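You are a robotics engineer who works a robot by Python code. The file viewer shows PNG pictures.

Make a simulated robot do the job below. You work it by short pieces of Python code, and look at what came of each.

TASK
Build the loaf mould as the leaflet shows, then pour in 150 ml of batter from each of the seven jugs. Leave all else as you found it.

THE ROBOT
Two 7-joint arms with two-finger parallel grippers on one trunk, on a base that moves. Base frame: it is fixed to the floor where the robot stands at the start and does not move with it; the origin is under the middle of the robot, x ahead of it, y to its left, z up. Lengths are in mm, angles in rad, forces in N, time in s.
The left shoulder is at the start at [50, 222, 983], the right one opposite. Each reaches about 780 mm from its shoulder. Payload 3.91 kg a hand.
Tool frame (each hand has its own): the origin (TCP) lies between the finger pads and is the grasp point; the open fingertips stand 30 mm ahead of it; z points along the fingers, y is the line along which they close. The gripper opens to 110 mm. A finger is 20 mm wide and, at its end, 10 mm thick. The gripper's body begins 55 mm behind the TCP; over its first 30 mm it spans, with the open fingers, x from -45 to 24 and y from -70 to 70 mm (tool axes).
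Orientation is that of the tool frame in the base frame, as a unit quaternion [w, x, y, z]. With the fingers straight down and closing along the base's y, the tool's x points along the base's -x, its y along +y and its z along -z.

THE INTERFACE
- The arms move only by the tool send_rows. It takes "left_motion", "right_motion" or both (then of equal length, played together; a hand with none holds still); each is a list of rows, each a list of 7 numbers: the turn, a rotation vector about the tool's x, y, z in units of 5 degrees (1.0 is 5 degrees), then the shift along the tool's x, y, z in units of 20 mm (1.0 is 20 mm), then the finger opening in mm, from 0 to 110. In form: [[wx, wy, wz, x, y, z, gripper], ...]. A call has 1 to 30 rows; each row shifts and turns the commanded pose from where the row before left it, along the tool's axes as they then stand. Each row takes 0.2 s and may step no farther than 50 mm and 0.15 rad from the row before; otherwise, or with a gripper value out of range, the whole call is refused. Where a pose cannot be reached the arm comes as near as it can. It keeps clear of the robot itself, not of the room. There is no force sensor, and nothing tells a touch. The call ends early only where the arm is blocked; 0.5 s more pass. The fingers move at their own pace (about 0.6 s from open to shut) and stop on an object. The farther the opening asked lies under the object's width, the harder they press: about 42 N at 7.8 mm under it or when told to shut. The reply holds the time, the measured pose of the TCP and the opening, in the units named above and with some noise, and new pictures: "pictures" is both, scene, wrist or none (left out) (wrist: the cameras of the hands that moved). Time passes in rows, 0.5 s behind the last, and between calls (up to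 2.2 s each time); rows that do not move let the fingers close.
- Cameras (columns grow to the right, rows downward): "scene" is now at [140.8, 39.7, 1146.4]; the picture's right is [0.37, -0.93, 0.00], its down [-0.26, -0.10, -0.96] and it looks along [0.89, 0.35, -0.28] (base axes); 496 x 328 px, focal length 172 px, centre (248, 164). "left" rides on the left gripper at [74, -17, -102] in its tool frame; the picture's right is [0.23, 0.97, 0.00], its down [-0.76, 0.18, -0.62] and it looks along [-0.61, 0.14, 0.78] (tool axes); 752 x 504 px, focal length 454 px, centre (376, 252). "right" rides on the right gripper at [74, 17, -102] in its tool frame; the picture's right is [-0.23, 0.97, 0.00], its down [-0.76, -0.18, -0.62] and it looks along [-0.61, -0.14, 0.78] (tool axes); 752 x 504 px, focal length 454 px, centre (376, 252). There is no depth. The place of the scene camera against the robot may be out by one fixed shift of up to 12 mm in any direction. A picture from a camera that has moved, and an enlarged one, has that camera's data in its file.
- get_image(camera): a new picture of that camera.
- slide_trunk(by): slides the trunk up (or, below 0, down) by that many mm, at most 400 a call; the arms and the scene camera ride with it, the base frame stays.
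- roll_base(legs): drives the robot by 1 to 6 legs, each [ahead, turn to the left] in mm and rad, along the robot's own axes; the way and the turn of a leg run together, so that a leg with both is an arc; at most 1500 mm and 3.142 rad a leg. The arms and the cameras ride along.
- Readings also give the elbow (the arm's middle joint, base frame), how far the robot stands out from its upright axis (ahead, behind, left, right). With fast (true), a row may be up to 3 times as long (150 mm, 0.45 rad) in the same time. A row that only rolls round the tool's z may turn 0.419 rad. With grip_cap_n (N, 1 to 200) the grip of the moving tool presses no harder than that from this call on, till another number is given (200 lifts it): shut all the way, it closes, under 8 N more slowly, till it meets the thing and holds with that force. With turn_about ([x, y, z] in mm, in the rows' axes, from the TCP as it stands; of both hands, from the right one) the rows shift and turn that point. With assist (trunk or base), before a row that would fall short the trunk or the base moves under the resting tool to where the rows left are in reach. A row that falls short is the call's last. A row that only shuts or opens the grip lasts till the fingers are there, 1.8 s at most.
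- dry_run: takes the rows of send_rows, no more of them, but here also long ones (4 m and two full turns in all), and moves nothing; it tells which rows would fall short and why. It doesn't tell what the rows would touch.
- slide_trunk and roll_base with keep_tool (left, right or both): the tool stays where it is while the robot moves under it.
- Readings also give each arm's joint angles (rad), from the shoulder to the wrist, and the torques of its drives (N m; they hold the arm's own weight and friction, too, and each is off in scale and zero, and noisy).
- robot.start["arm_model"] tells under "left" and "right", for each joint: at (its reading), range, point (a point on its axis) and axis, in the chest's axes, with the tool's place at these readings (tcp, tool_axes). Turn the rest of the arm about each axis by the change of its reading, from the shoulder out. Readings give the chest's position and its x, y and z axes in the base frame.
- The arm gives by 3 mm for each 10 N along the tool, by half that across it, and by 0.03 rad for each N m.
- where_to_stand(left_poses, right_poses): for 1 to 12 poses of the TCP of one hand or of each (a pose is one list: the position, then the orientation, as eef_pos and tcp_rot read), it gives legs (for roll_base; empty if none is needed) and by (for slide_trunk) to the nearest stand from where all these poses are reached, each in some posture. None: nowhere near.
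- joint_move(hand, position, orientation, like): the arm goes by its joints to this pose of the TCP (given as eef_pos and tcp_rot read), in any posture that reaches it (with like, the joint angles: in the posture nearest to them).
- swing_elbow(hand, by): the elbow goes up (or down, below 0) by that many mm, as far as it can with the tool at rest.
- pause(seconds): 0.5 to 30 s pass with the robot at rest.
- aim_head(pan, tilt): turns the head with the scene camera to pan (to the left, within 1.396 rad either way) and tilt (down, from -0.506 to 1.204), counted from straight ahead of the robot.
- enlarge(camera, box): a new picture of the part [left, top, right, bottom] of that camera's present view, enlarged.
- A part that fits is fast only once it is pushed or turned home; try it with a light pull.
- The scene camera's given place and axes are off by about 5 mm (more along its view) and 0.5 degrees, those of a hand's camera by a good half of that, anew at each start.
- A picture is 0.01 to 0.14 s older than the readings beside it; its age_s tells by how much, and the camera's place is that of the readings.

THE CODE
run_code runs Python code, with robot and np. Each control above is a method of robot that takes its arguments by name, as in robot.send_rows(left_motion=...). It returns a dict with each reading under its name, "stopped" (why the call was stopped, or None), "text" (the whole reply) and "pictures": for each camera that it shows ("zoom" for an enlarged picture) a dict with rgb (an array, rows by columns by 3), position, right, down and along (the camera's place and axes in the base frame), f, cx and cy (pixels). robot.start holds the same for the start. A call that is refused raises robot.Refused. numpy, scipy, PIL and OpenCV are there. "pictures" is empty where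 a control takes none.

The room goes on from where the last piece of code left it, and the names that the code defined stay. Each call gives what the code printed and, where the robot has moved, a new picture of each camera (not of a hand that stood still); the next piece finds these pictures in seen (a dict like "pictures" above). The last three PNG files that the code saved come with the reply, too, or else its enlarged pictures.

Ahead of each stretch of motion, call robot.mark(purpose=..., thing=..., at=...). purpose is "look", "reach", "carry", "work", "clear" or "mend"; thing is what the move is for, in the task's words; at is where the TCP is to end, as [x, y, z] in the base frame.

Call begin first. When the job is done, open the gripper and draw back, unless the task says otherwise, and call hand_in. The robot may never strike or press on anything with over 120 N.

Request:
begin()

```text
The code runs in /workdir/runs/start0.
time: 0.0
left_eef_pos: [332.2, 301.8, 1115.1]
left_tcp_rot: [0.0, 0.0, 1.0, 0.0]
left_gripper_width: 110.1
left_joint angles: [-0.096, 2.382, 0.63, 1.609, 2.447, -1.873, 0.494]
left_joint torques: [6.16, 4.99, 3.04, -3.82, 0.02, -0.06, 0.02]
left_elbow: [87.9, 417.7, 1206.7]
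right_eef_pos: [403.0, 9.3, 1104.2]
right_tcp_rot: [0.0, 0.0, 1.0, 0.001]
right_gripper_width: 110.2
right_joint angles: [2.208, 0.063, -1.415, 1.07, -1.059, 2.011, -1.967]
right_joint torques: [10.83, 2.14, 3.51, -1.44, 0.04, -0.08, -0.1]
right_elbow: [288.1, -220.2, 1164.9]
trunk travel left (down, up): [-225.0, 257.0]
robot x, y, heading: [-2.4, 1.9, 0.001]
stands out: [448.0, 293.0, 493.0, 293.0]
chest position: [-0.2, -0.4, 982.0]
chest axes: [[1.0, 0.0, 0.0], [0.0, 1.0, 0.0], [0.0, 0.0, 1.0]]
head pan, tilt: [0.375, 0.279]
at 0 s; pictures: scene, right, left
```

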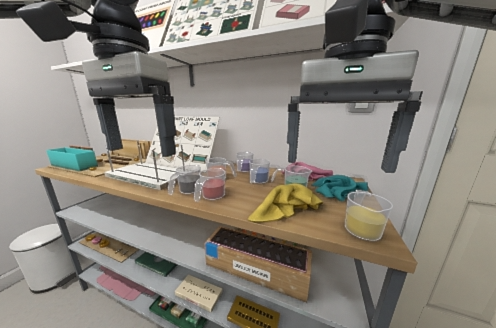

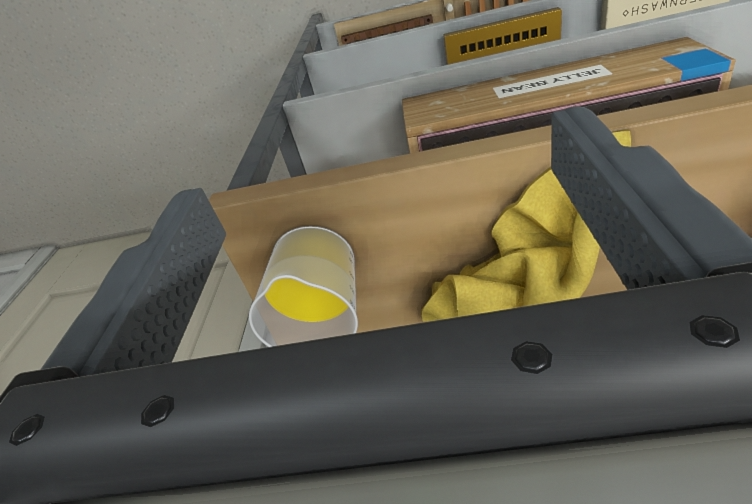

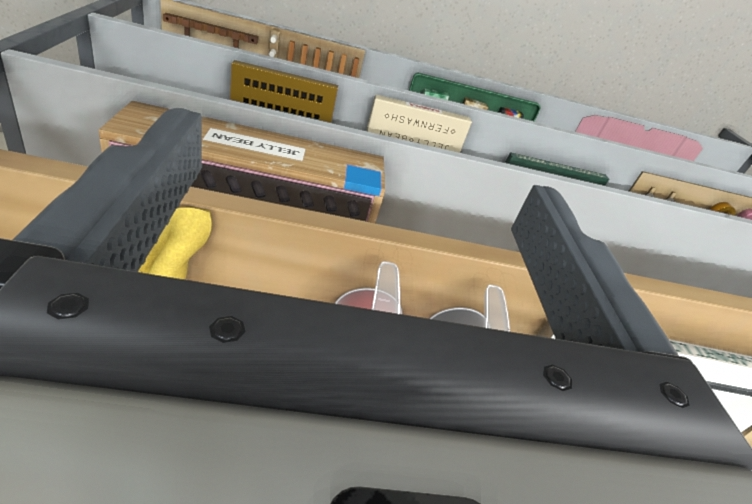

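```python
import json
from PIL import Image
print(robot.start.keys())
print(robot.start['arm_model'])
for k,v in robot.start['pictures'].items():
    print(k,{a:b for a,b in v.items() if a!='rgb'})
r=robot.enlarge(camera='scene',box=[140,105,235,185])
r=robot.enlarge(camera='scene',box=[30,115,180,205])
r=robot.enlarge(camera='scene',box=[160,130,400,250])
```

```text
dict_keys(['stopped', 'text', 'time', 'left_eef_pos', 'left_tcp_rot', 'left_gripper_width', 'left_joint angles', 'left_joint torques', 'left_elbow', 'right_eef_pos', 'right_tcp_rot', 'right_gripper_width', 'right_joint angles', 'right_joint torques', 'right_elbow', 'trunk travel left (down, up)', 'robot x, y, heading', 'stands out', 'chest position', 'chest axes', 'head pan, tilt', 'pictures', 'arm_model'])
{'left': {'at': [-0.09669, 2.38168, 0.63006, 1.6085, 2.44713, -1.87344, 0.4941], 'range': [[-1.15192, 2.96706], [-0.40143, 2.56563], [-2.56563, 2.56563], [0.03491, 2.51327], [-2.86234, 2.86234], [-2.00713, 2.00713], [-3.00197, 3.00197]], 'point': [[50.0, 157.8, 0.0], [50.0, 222.2, 0.0], [56.3, 283.7, 64.4], [87.7, 418.7, 221.2], [167.2, 390.4, 263.4], [331.7, 301.8, 321.9], [331.8, 301.8, 266.9]], 'axis': [[0.0, -1.0, 0.0], [0.9953, 0.0, -0.0966], [-0.07, -0.6889, -0.7215], [0.5326, 0.5857, -0.611], [-0.8402, 0.4527, -0.2985], [-0.4744, -0.8803, 0.0001], [-0.0004, 0.0003, 1.0]], 'slides': [False, False, False, False, False, False, False], 'tcp': [331.8, 301.7, 131.9], 'tool_axes': [[-1.0, 0.0001, -0.0004], [0.0001, 1.0, -0.0003], [0.0004, -0.0003, -1.0]]}, 'right': {'at': [2.20749, 0.06353, -1.41581, 1.06919, -1.05907, 2.00992, -1.96734], 'range': [[-1.15192, 2.96706], [-0.40143, 2.56563], [-2.56563, 2.56563], [0.03491, 2.51327], [-2.86234, 2.86234], [-2.00713, 2.00713], [-3.00197, 3.00197]], 'point': [[50.0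, -157.8, 0.0], [50.0, -222.2, 0.0], [121.6, -227.9, 53.0], [288.0, -221.4, 179.8], [334.7, -155.1, 228.0], [403.1, 8.2, 311.6], [403.2, 8.3, 256.6]], 'axis': [[0.0, -1.0, 0.0], [0.5945, 0.0, -0.8041], [0.8024, -0.0634, 0.5933], [-0.5953, -0.154, 0.7886], [0.3496, 0.8341, 0.4267], [-0.9223, 0.3865, 0.0002], [0.0005, 0.0016, -1.0]], 'slides': [False, False, False, False, False, False, False], 'tcp': [403.2, 8.5, 121.6], 'tool_axes': [[-1.0, 0.0002, -0.0005], [0.0002, 1.0, 0.0016], [0.0005, 0.0016, -1.0]]}}
scene {'position': array([ 140.8,   39.7, 1146.4]), 'right': array([ 0.3665, -0.9304,  0.    ]), 'down': array([-0.2566, -0.1011, -0.9612]), 'along': array([ 0.8943,  0.3523, -0.2758]), 'f': 172.5, 'cx': 248.0, 'cy': 164.0, 'age_s': 0.036}
right {'position': array([ 329.4,   25.2, 1206.5]), 'right': array([0.2276, 0.9737, 0.0019]), 'down': array([ 0.7624, -0.1794,  0.6218]), 'along': array([ 0.6059, -0.1401, -0.7832]), 'f': 453.6, 'cx': 376.0, 'cy': 252.0, 'age_s': 0.026}
left {'position': array([ 256.7,  285.1, 1218.2]), 'right': array([-2.279e-01,  9.737e-01, -8.000e-04]), 'down': array([0.7619, 0.1789, 0.6225]), 'along': array([ 0.6062,  0.1413, -0.7827]), 'f': 453.6, 'cx': 376.0, 'cy': 252.0, 'age_s': 0.039}
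at 0 s; pictures: 002_zoom.png, 003_zoom.png, 004_zoom.png
```

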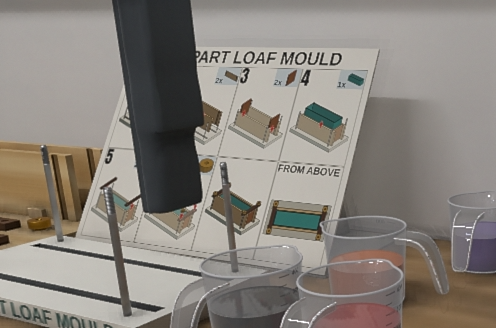

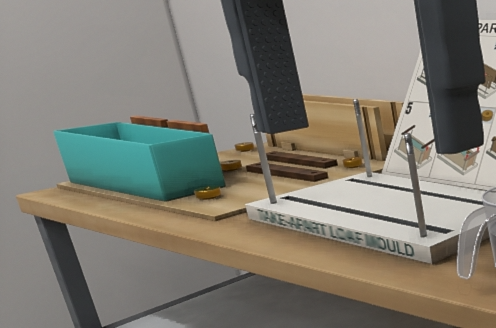

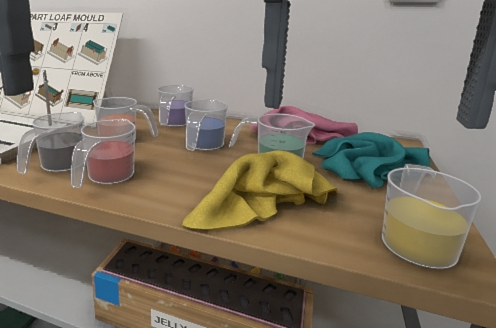

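```python
def zoom(cam,box,name=None,scale=2):
    r=robot.enlarge(camera=cam,box=[int(b) for b in box])
    p=r['pictures']['zoom']
    if name:
        im=Image.fromarray(p['rgb']); im=im.resize((int(im.width*scale),int(im.height*scale)),Image.LANCZOS); im.save(name)
    return p
z1=zoom('scene',[148,112,230,170],'a.png')
z2=zoom('scene',[85,130,170,195],'b.png')
z3=zoom('scene',[35,130,120,190],'c.png')
print({a:b for a,b in z1.items() if a!='rgb'}, z1['rgb'].shape)
```

```text
{'position': array([ 140.8,   39.7, 1146.4]), 'right': array([ 0.3665, -0.9304,  0.    ]), 'down': array([-0.2566, -0.1011, -0.9612]), 'along': array([ 0.8943,  0.3523, -0.2758]), 'f': 975.4, 'cx': 581.7, 'cy': 294.1, 'age_s': 0.036} (328, 496, 3)
at 0 s; pictures: a.png, b.png, c.png
```

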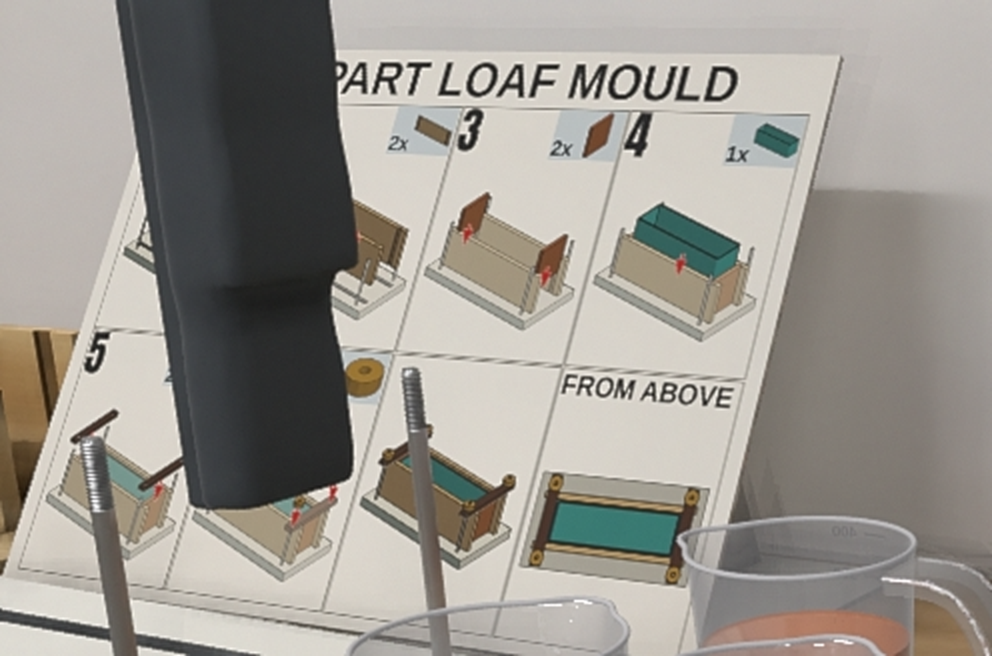

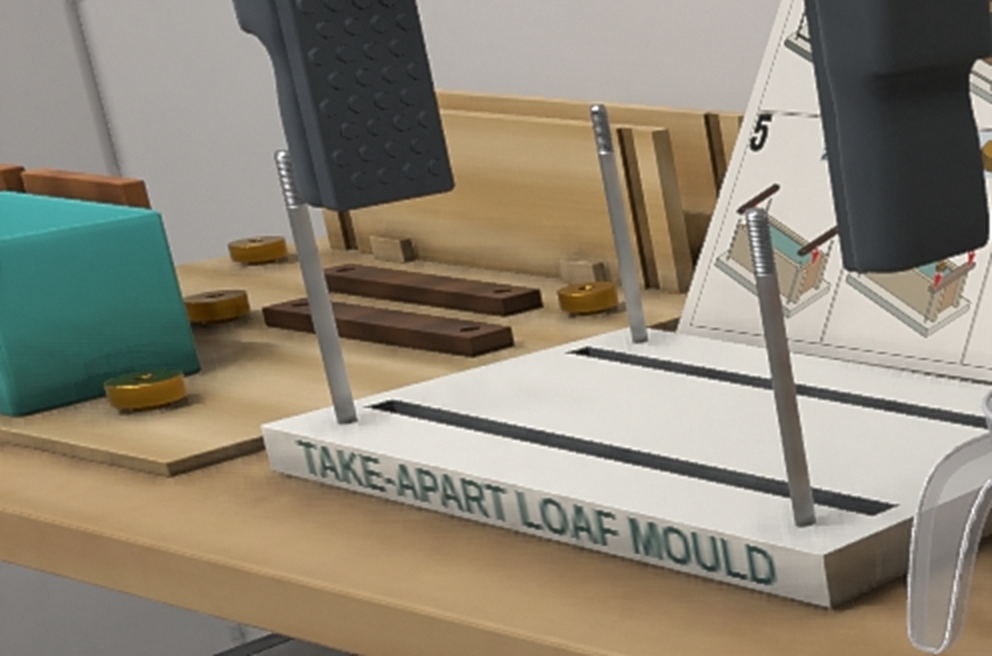

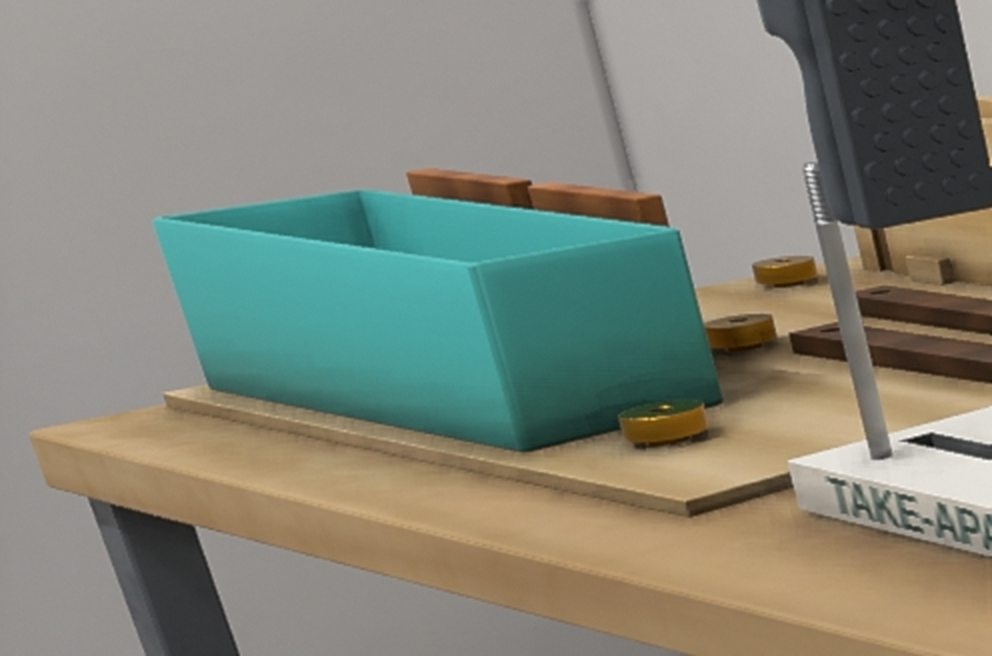

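```python
import cv2
from scipy.spatial.transform import Rotation as Rot
np.set_printoptions(precision=1,suppress=True,linewidth=150)
def ray(p,u,v):
    d=np.array(p['along'])+np.array(p['right'])*(u-p['cx'])/p['f']+np.array(p['down'])*(v-p['cy'])/p['f']
    return np.array(p['position'],float),d/np.linalg.norm(d)
def onz(p,u,v,z):
    o,d=ray(p,u,v); return o+d*(z-o[2])/d[2]
def proj(p,X):
    q=np.array(X,float)-p['position']
    z=q@p['along']
    return np.stack([p['cx']+p['f']*(q@p['right'])/z,p['cy']+p['f']*(q@p['down'])/z],-1)
def tri(*obs):
    A=np.zeros((3,3));b=np.zeros(3);rs=[]
    for p,u,v in obs:
        o,d=ray(p,u,v);M=np.eye(3)-np.outer(d,d);A+=M;b+=M@o;rs.append((o,M))
    X=np.linalg.solve(A,b)
    return X,[float(np.linalg.norm(M@(X-o))) for o,M in rs]
S0=robot.start['pictures']
za=zoom('scene',[345,205,427,280],'a.png')
zb=zoom('right',[180,160,400,350],'b.png')
zc=zoom('scene',[160,145,250,210],'c.png')
```

```text
at 0 s; pictures: a.png, b.png, c.png
```

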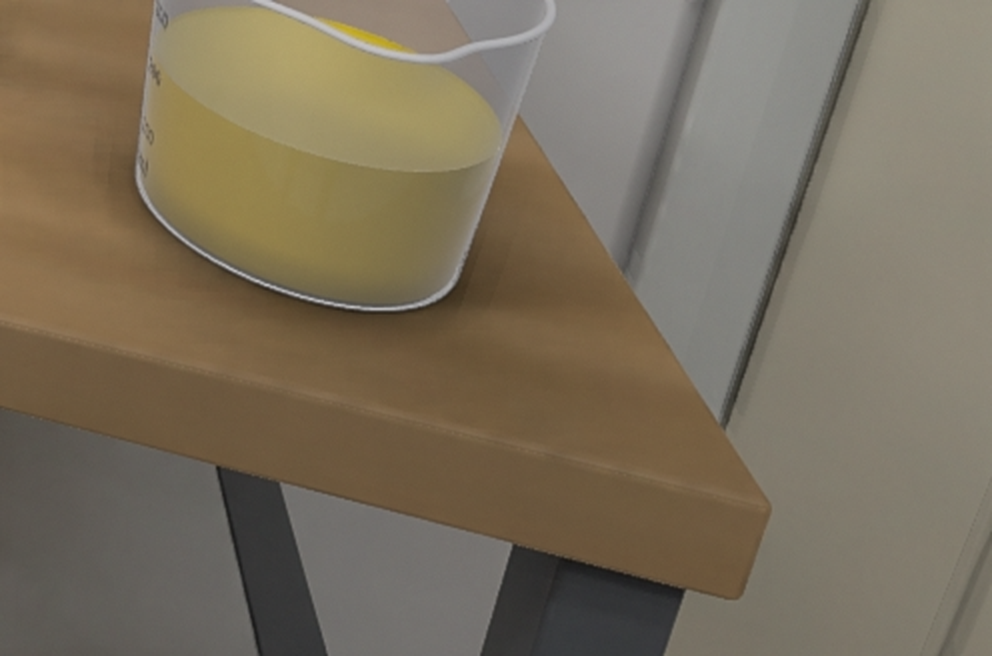

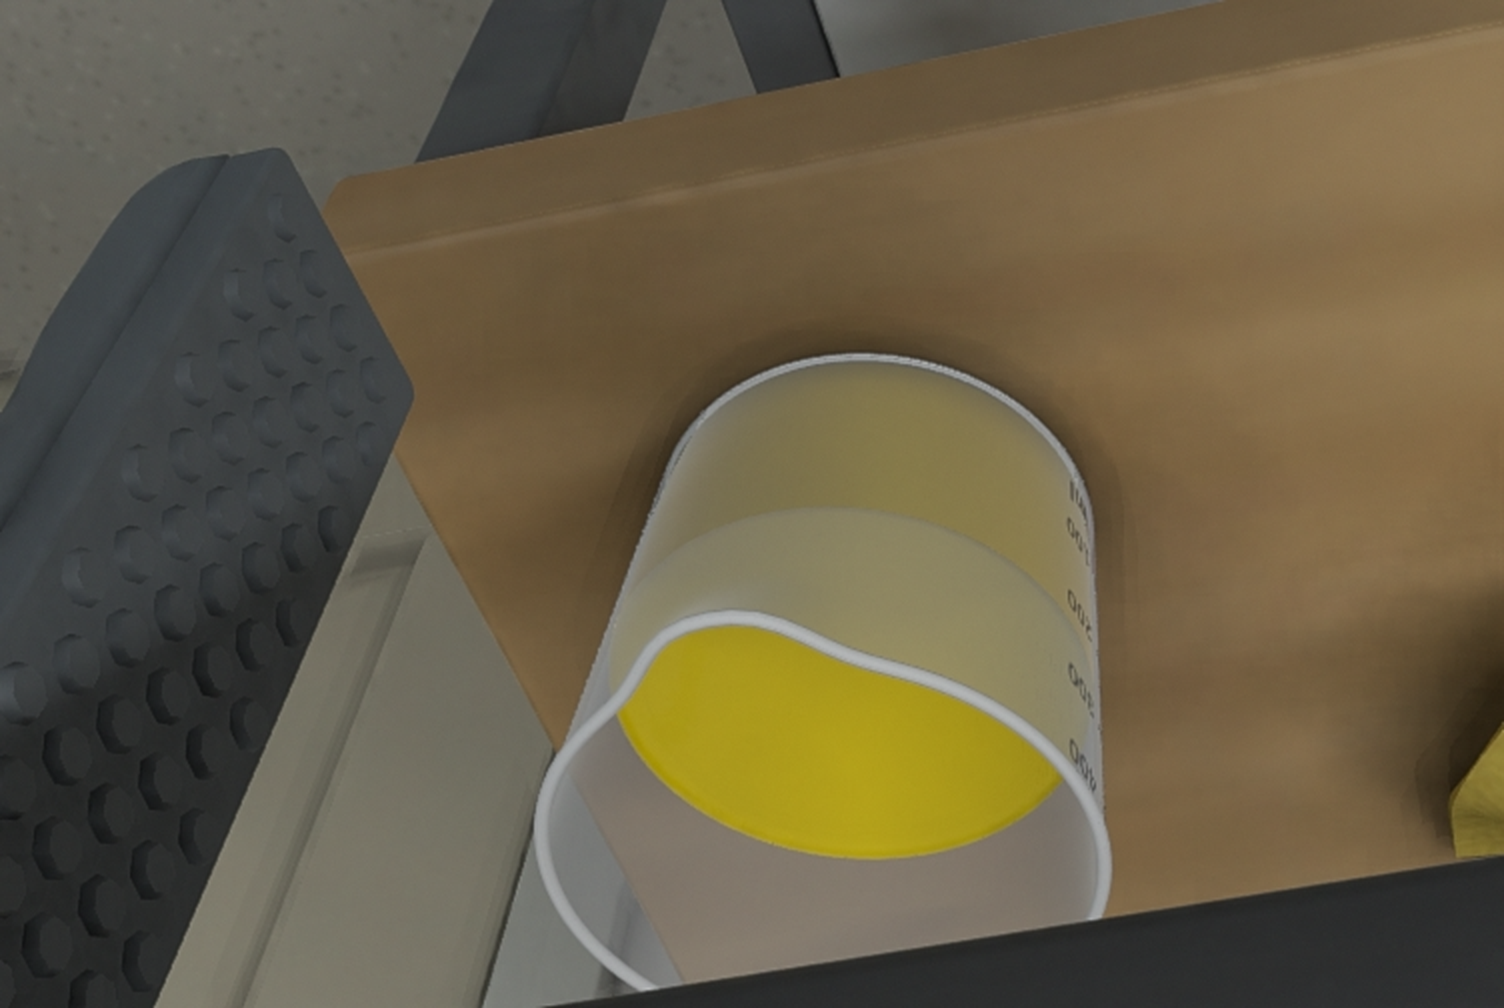

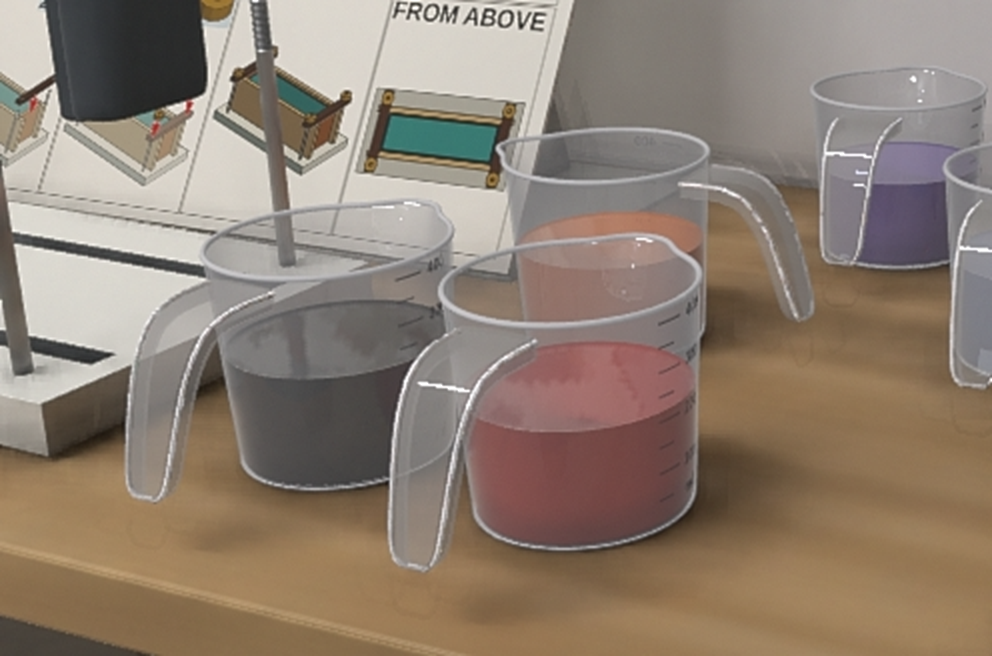

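```python
print(tri((za,738/2,598/2),(zb,345/2,178/2)))
print(tri((za,435/2,60/2),(zb,725/2,616/2)))
# table front top edge: intersect planes
def plane(p,a,b):
    o,d1=ray(p,*a);_,d2=ray(p,*b);n=np.cross(d1,d2);n/=np.linalg.norm(n);return n,n@o
n1,c1=plane(za,(0,325/2),(765/2,505/2)); n2,c2=plane(zb,(360/2,255/2),(1500/2,30/2))
for y in (-100,0,100):
    print(np.linalg.solve(np.array([n1,n2,[0,1,0]]),[c1,c2,y]))
L0=S0['left']
n3,c3=plane(L0,(230,209),(520,266))
for y in (200,300):
    print(np.linalg.solve(np.array([n1,n3,[0,1,0]]),[c1,c3,y]))
```

```text
(array([ 505.9, -166. ,  848.6]), [1.7412934663215296, 1.7412934663215265])
(array([532.3, -93.9, 953.1]), [2.3756696098495405, 2.3756696098494916])
[ 510.  -100.   870.4]
[512.2   0.  868.5]
[514.5 100.  866.5]
[506.3 200.  872.3]
[508.9 300.  870. ]
at 0 s; pictures: none, as the robot has not moved
```

```python
ZT=872
S=S0['scene']
print('base corners',onz(z2,272/2,472/2,ZT),onz(z2,833/2,608/2,ZT))
print('base top',onz(z2,262/2,425/2,ZT+20),onz(z2,826/2,556/2,ZT+20))
print('studs',onz(z2,346/2,420/2,ZT+20),onz(z2,804/2,523/2,ZT+20),onz(z2,640/2,340/2,ZT+20),onz(zc,288/2,264/2,ZT+20))
print('board',onz(z3,165/2,405/2,ZT),onz(z3,690/2,515/2,ZT))
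print('liner',onz(z3,210/2,388/2,ZT+6),onz(z3,525/2,450/2,ZT+6),onz(z3,722/2,402/2,ZT+6))
print('table corner',onz(z3,30/2,432/2,ZT))
print('nuts',[onz(z2,u/2,v/2,ZT+20) for u,v in [(146,378),(216,297),(257,242),(587,288)]])
print('bars',[onz(z2,u/2,v/2,ZT+6) for u,v in [(266,325),(475,356),(330,290),(505,315)]])
print('side',[onz(z2,u/2,v/2,ZT+6) for u,v in [(330,248),(680,292)]])
for n,(u,v) in dict(grey=(187,190),red=(213,194),purple=(245,169),blue=(260,181),yellow=(364,232),teal=(297,190),orange=(210,175)).items(): print(n,onz(S,u,v,ZT))
print('shelf', )
z4=zoom('scene',[220,135,320,200],'a.png')
z5=zoom('scene',[300,150,420,250],'b.png')
z6=zoom('scene',[0,0,496,328],'c.png',3)
```

```text
base corners [593.3 921.3 872. ] [576.5 564.3 872. ]
base top [598.  929.6 892. ] [578.3 566.  892. ]
studs [616.7 901.6 892. ] [599.7 600.8 892. ] [761.9 899.  892. ] [744.  596.8 892. ]
board [ 574.9 1383.6  872. ] [573.6 959.2 872. ]
liner [ 588.8 1374.2  878. ] [ 588.9 1105.6  878. ] [ 667.8 1108.   878. ]
table corner [ 528.6 1381.6  872. ]
nuts [array([ 623.2, 1063.7,  892. ]), array([ 736.5, 1213.4,  892. ]), array([ 838.1, 1353.9,  892. ]), array([ 831. , 1032.1,  892. ])]
bars [array([ 739.2, 1177.3,  878. ]), array([ 740.4, 1000.8,  878. ]), array([ 806.4, 1231.5,  878. ]), array([ 805.3, 1070.3,  878. ])]
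side [array([ 883. , 1358.3,  878. ]), array([ 883. , 1023.2,  878. ])]
grey [614.4 474.2 872. ]
red [621.1 364.  872. ]
purple [936.4 370.  872. ]
blue [803.2 245.3 872. ]
yellow [576.5 -91.6 872. ]
teal [766.8  87.2 872. ]
orange [789.7 488.1 872. ]
shelf
at 0 s; pictures: a.png, b.png, c.png
```

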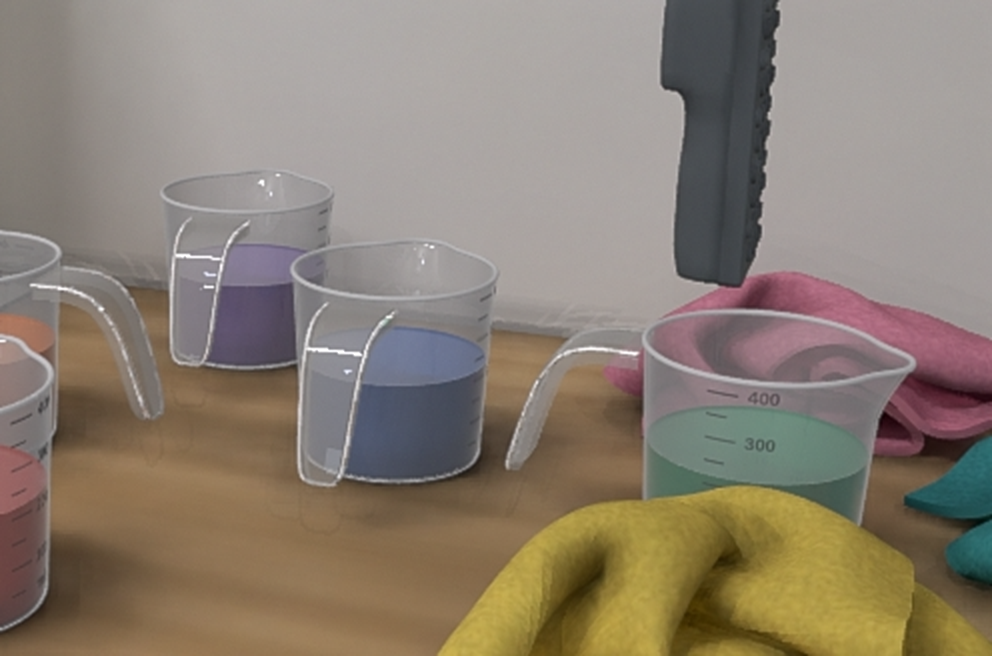

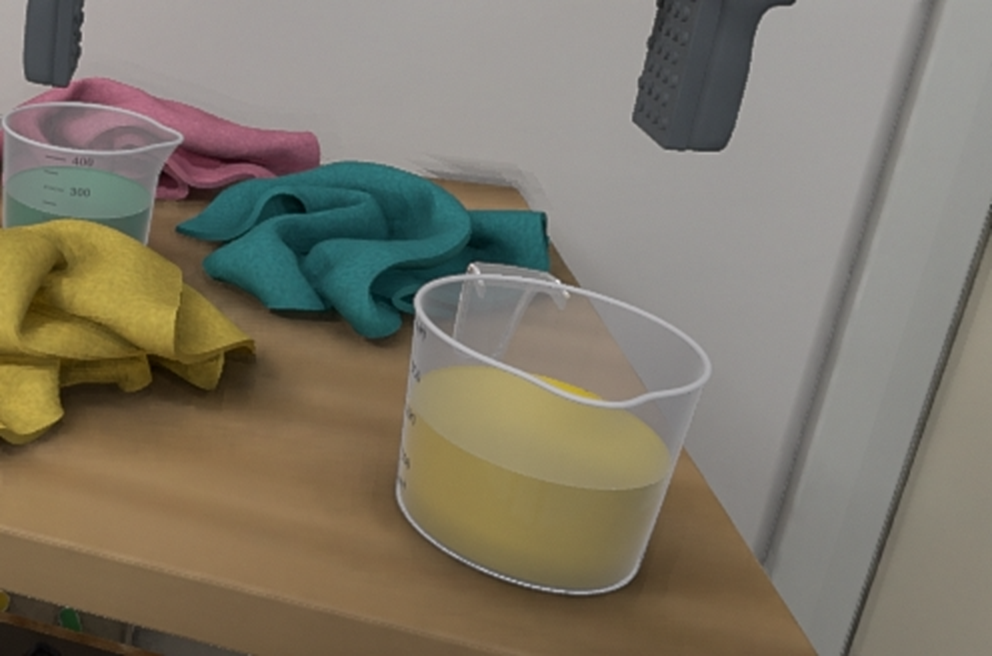

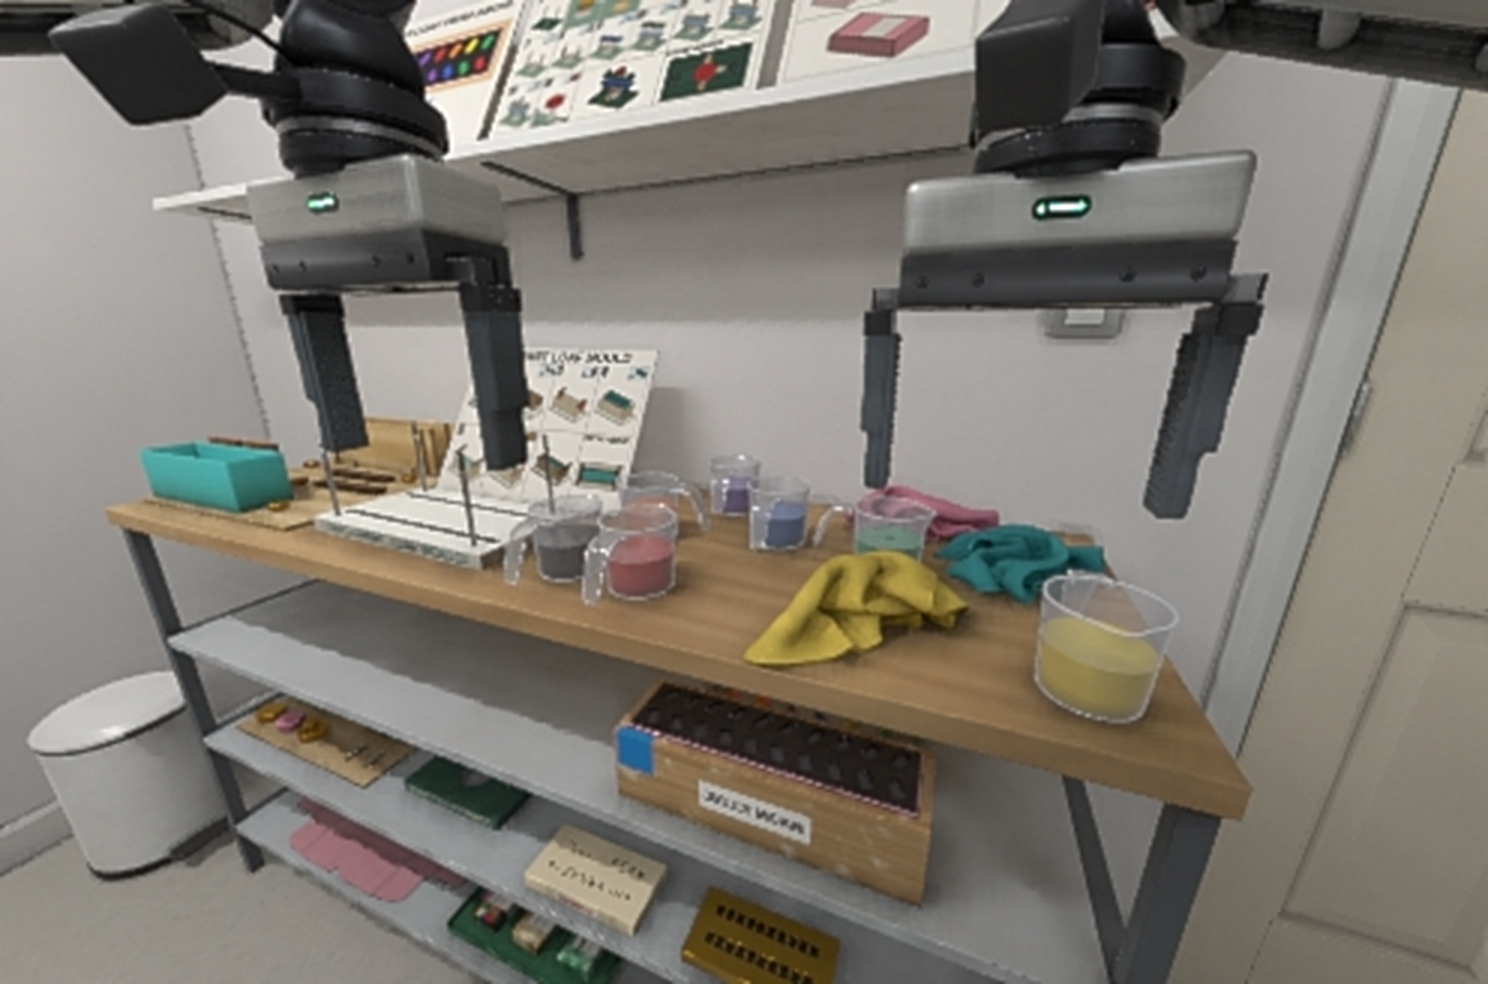

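```python
def onx(p,u,v,x):
    o,d=ray(p,u,v); return o+d*(x-o[0])/d[0]
def ony(p,u,v,y):
    o,d=ray(p,u,v); return o+d*(y-o[1])/d[1]
print('back corner',onz(z5,515/2,187/2,ZT), onz(z4,560/2,335/2,ZT))
XW=1045
print('shelf/wall',onx(S,600/3,190/3,XW),onx(S,960/3,147/3,XW))
zs=onx(S,600/3,190/3,XW)[2]
print('shelf front',onz(S,480/3,162/3,zs),onz(S,960/3,95/3,zs),onz(S,160/3,210/3,zs))
print('bracket',onx(S,577/3,258/3,XW))
print('bin',onz(S,100/3,876/3,0),onz(S,200/3,850/3,0),'wall',onz(S,0,872/3,0),onz(S,60/3,835/3,0),'leg',onz(S,258/3,868/3,0))
print('leaflet',onz(zc,512/2,277/2,ZT),onz(z2,680/2,335/2,ZT+5))
AM=robot.start['arm_model']
def fk(hand,q,full=False):
    m=AM[hand];R=np.eye(3);t=np.zeros(3);pts=[];axs=[]
    for i in range(7):
        a=np.array(m['axis'][i]);a=a/np.linalg.norm(a);p=np.array(m['point'][i])
        pts.append(R@p+t);axs.append(R@a)
        Ri=Rot.from_rotvec(a*(q[i]-m['at'][i])).as_matrix()
        t=R@(p-Ri@p)+t;R=R@Ri
    P=R@np.array(m['tcp'])+t; Rt=R@np.array(m['tool_axes']).T
    return (P,Rt,np.array(pts),np.array(axs)) if full else (P,Rt)
for h in ('left','right'):
    P,Rt,pts,axs=fk(h,np.zeros(7),True); print(h,P);print(np.round(Rt,2));print(pts);print(np.round(axs,2).tolist())
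print(robot.where_to_stand(right_poses=[[883,1190,965,0,0.7071,0.7071,0],[930,1190,965,0,0.7071,0.7071,0],[630,750,990,0,0.7071,0.7071,0]])['text'])
print(robot.where_to_stand(left_poses=[[883,1190,965,0,0.7071,0.7071,0],[930,1190,965,0,0.7071,0.7071,0],[630,750,990,0,0.7071,0.7071,0]])['text'])
```

```text
back corner [1000.  -172.7  872. ] [1010.4  219.7  872. ]
shelf/wall [1045.   683.  1420.1] [1045.    63.  1417.3]
shelf front [ 847.8  763.3 1420.1] [ 878.4   64.3 1420.1] [ 825.6 1648.  1420.1]
bracket [1045.   747.5 1307.4]
bin [ 428.  1703.1    0. ] [ 544.8 1575.6    0. ] wall [ 349.8 1926.6    0. ] [ 442.  1942.3    0. ] leg [ 568.8 1396.1    0. ]
leaflet [815.4 524.8 872. ] [814.3 938.  877. ]
left [  50.   222.2 -775.6]
[[-1.  0. -0.]
 [ 0.  1. -0.]
 [ 0. -0. -1.]]
[[  50.   157.8    0. ]
 [  50.   222.2    0. ]
 [  50.   222.2  -89.3]
 [  70.   222.2 -297.6]
 [  49.9  222.2 -389.8]
 [  50.   222.2 -585.6]
 [  50.   222.3 -640.6]]
[[0.0, -1.0, 0.0], [1.0, 0.0, -0.0], [0.0, 0.0, 1.0], [-0.0, -1.0, 0.0], [0.0, 0.0, 1.0], [-0.0, -1.0, 0.0], [0.0, 0.0, 1.0]]
right [  49.9 -222.1 -775.6]
[[-1. -0.  0.]
 [-0.  1.  0.]
 [-0.  0. -1.]]
[[  50.  -157.8    0. ]
 [  50.  -222.2    0. ]
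 [  50.  -222.2  -89.3]
 [  70.  -222.2 -297.6]
 [  50.  -222.2 -389.8]
 [  50.  -222.2 -585.6]
 [  49.9 -222.1 -640.6]]
[[0.0, -1.0, 0.0], [-1.0, 0.0, 0.0], [-0.0, 0.0, -1.0], [0.0, -1.0, -0.0], [0.0, 0.0, -1.0], [0.0, -1.0, -0.0], [0.0, 0.0, -1.0]]
legs: [[0.0, 1.386], [1220.9, 0.0], [0.0, -0.339]]
by: 100.0
legs: [[0.0, 1.36], [1073.8, 0.0], [0.0, -2.407]]
by: 100.0
at 0 s; pictures: scene
```

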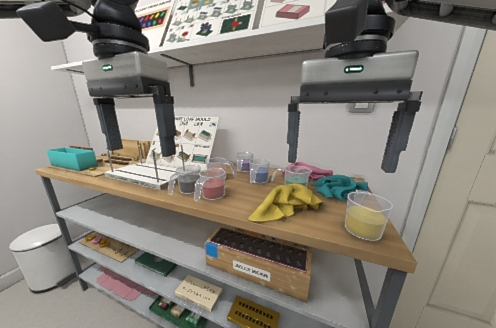

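```python
robot.mark(purpose='look',thing='the way to the loaf mould',at=[403,9,1104])
r=robot.aim_head(pan=1.2,tilt=0.45)
print(r['text'])
S1=r['pictures']['scene']
Image.fromarray(S1['rgb']).resize((1488,984),Image.LANCZOS).save('a.png')
```

```text
time: 1.6
left_eef_pos: [332.2, 301.8, 1115.1]
left_tcp_rot: [0.0, 0.0, 1.0, 0.0]
left_gripper_width: 110.1
left_joint angles: [-0.096, 2.382, 0.63, 1.609, 2.447, -1.873, 0.494]
left_joint torques: [6.16, 4.93, 3.29, -3.75, 0.03, -0.08, 0.03]
left_elbow: [87.9, 417.7, 1206.7]
right_eef_pos: [403.0, 9.3, 1104.2]
right_tcp_rot: [0.0, 0.0, 1.0, 0.001]
right_gripper_width: 110.2
right_joint angles: [2.208, 0.063, -1.415, 1.07, -1.059, 2.011, -1.967]
right_joint torques: [10.76, 2.31, 3.48, -1.46, 0.04, -0.05, -0.13]
right_elbow: [288.1, -220.2, 1164.9]
trunk travel left (down, up): [-225.0, 257.0]
robot x, y, heading: [-2.4, 1.9, 0.001]
stands out: [448.0, 293.0, 493.0, 293.0]
chest position: [-0.2, -0.4, 982.0]
chest axes: [[1.0, 0.0, 0.0], [0.0, 1.0, 0.0], [0.0, 0.0, 1.0]]
head pan, tilt: [1.199, 0.449]
at 2 s; pictures: scene, a.png
```

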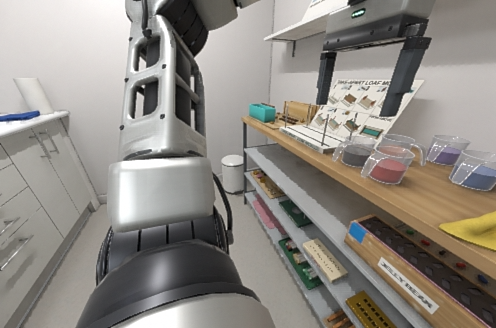

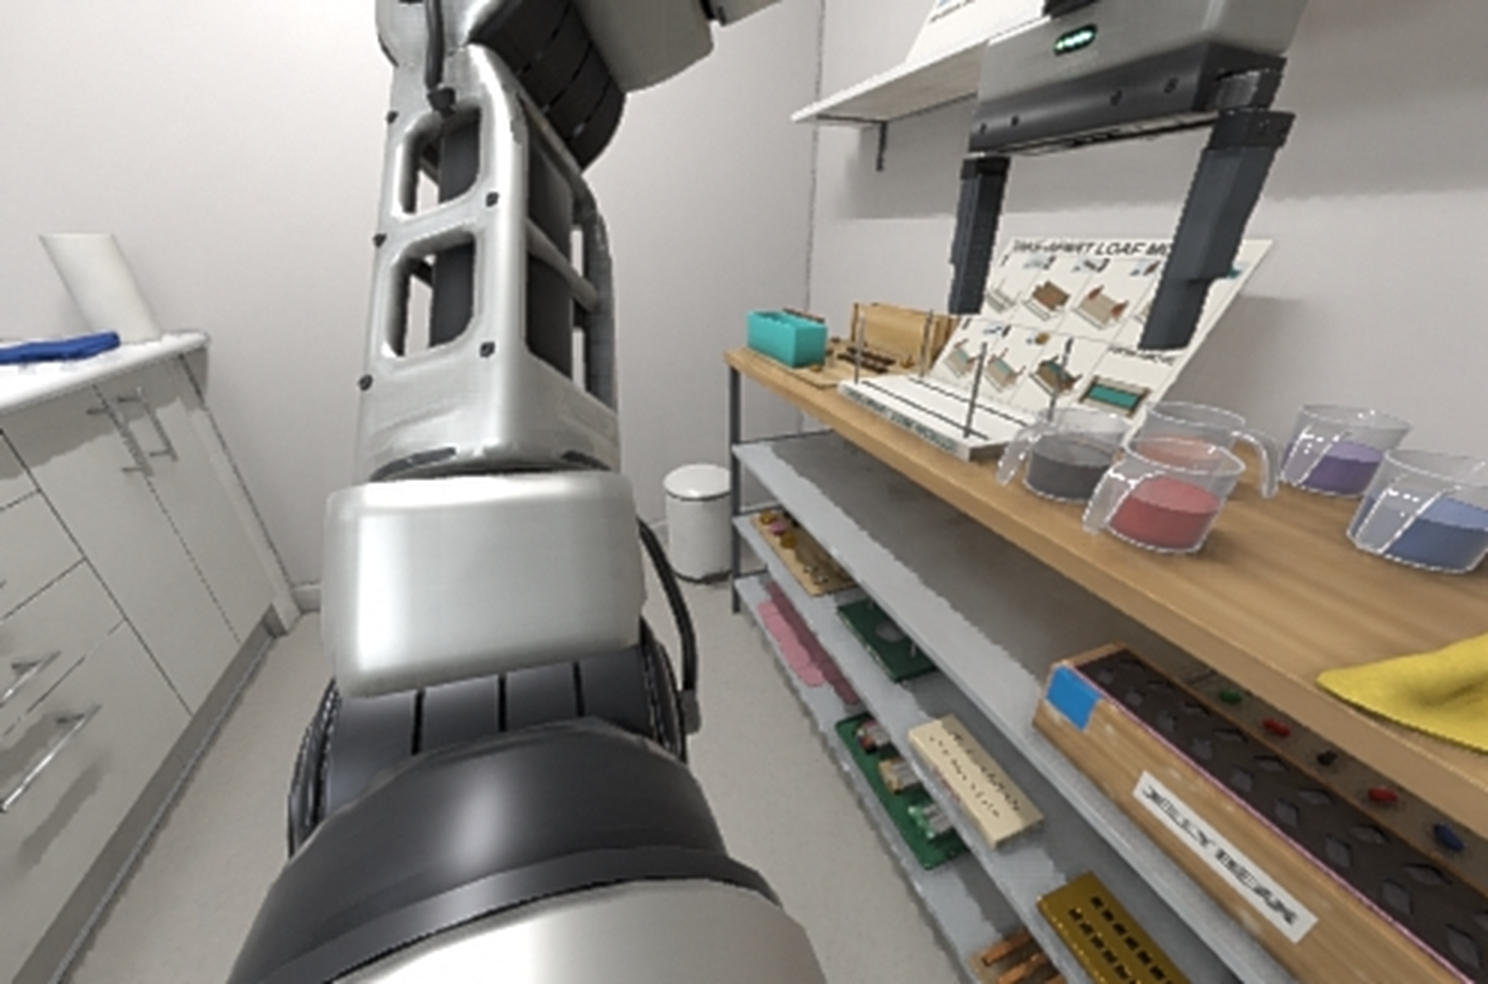

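```python
print(S1['position'])
print('counter',onz(S1,272/3,630/3,0),onz(S1,60/3,975/3,0),'wall',onz(S1,305/3,612/3,0),'bin',onz(S1,700/3,580/3,0))
print('shelf corner',tri((S,153/3,203/3),(S1,793/3,117/3)))
za=zoom('scene',[310,75,430,155],'a.png')
zb=zoom('scene',[320,78,400,130],'b.png')
zc1=zoom('scene',[243,90,325,145],'c.png')
```

```text
[  78.4   98.7 1128.2]
counter [-866.  1875.7    0. ] [-852.   931.8    0. ] wall [-798.1 1946.4    0. ] bin [ 503.  1637.2    0. ]
shelf corner (array([ 756.9, 1504.6, 1407. ]), [0.7492306053470803, 0.7492306053471499])
at 2 s; pictures: a.png, b.png, c.png
```

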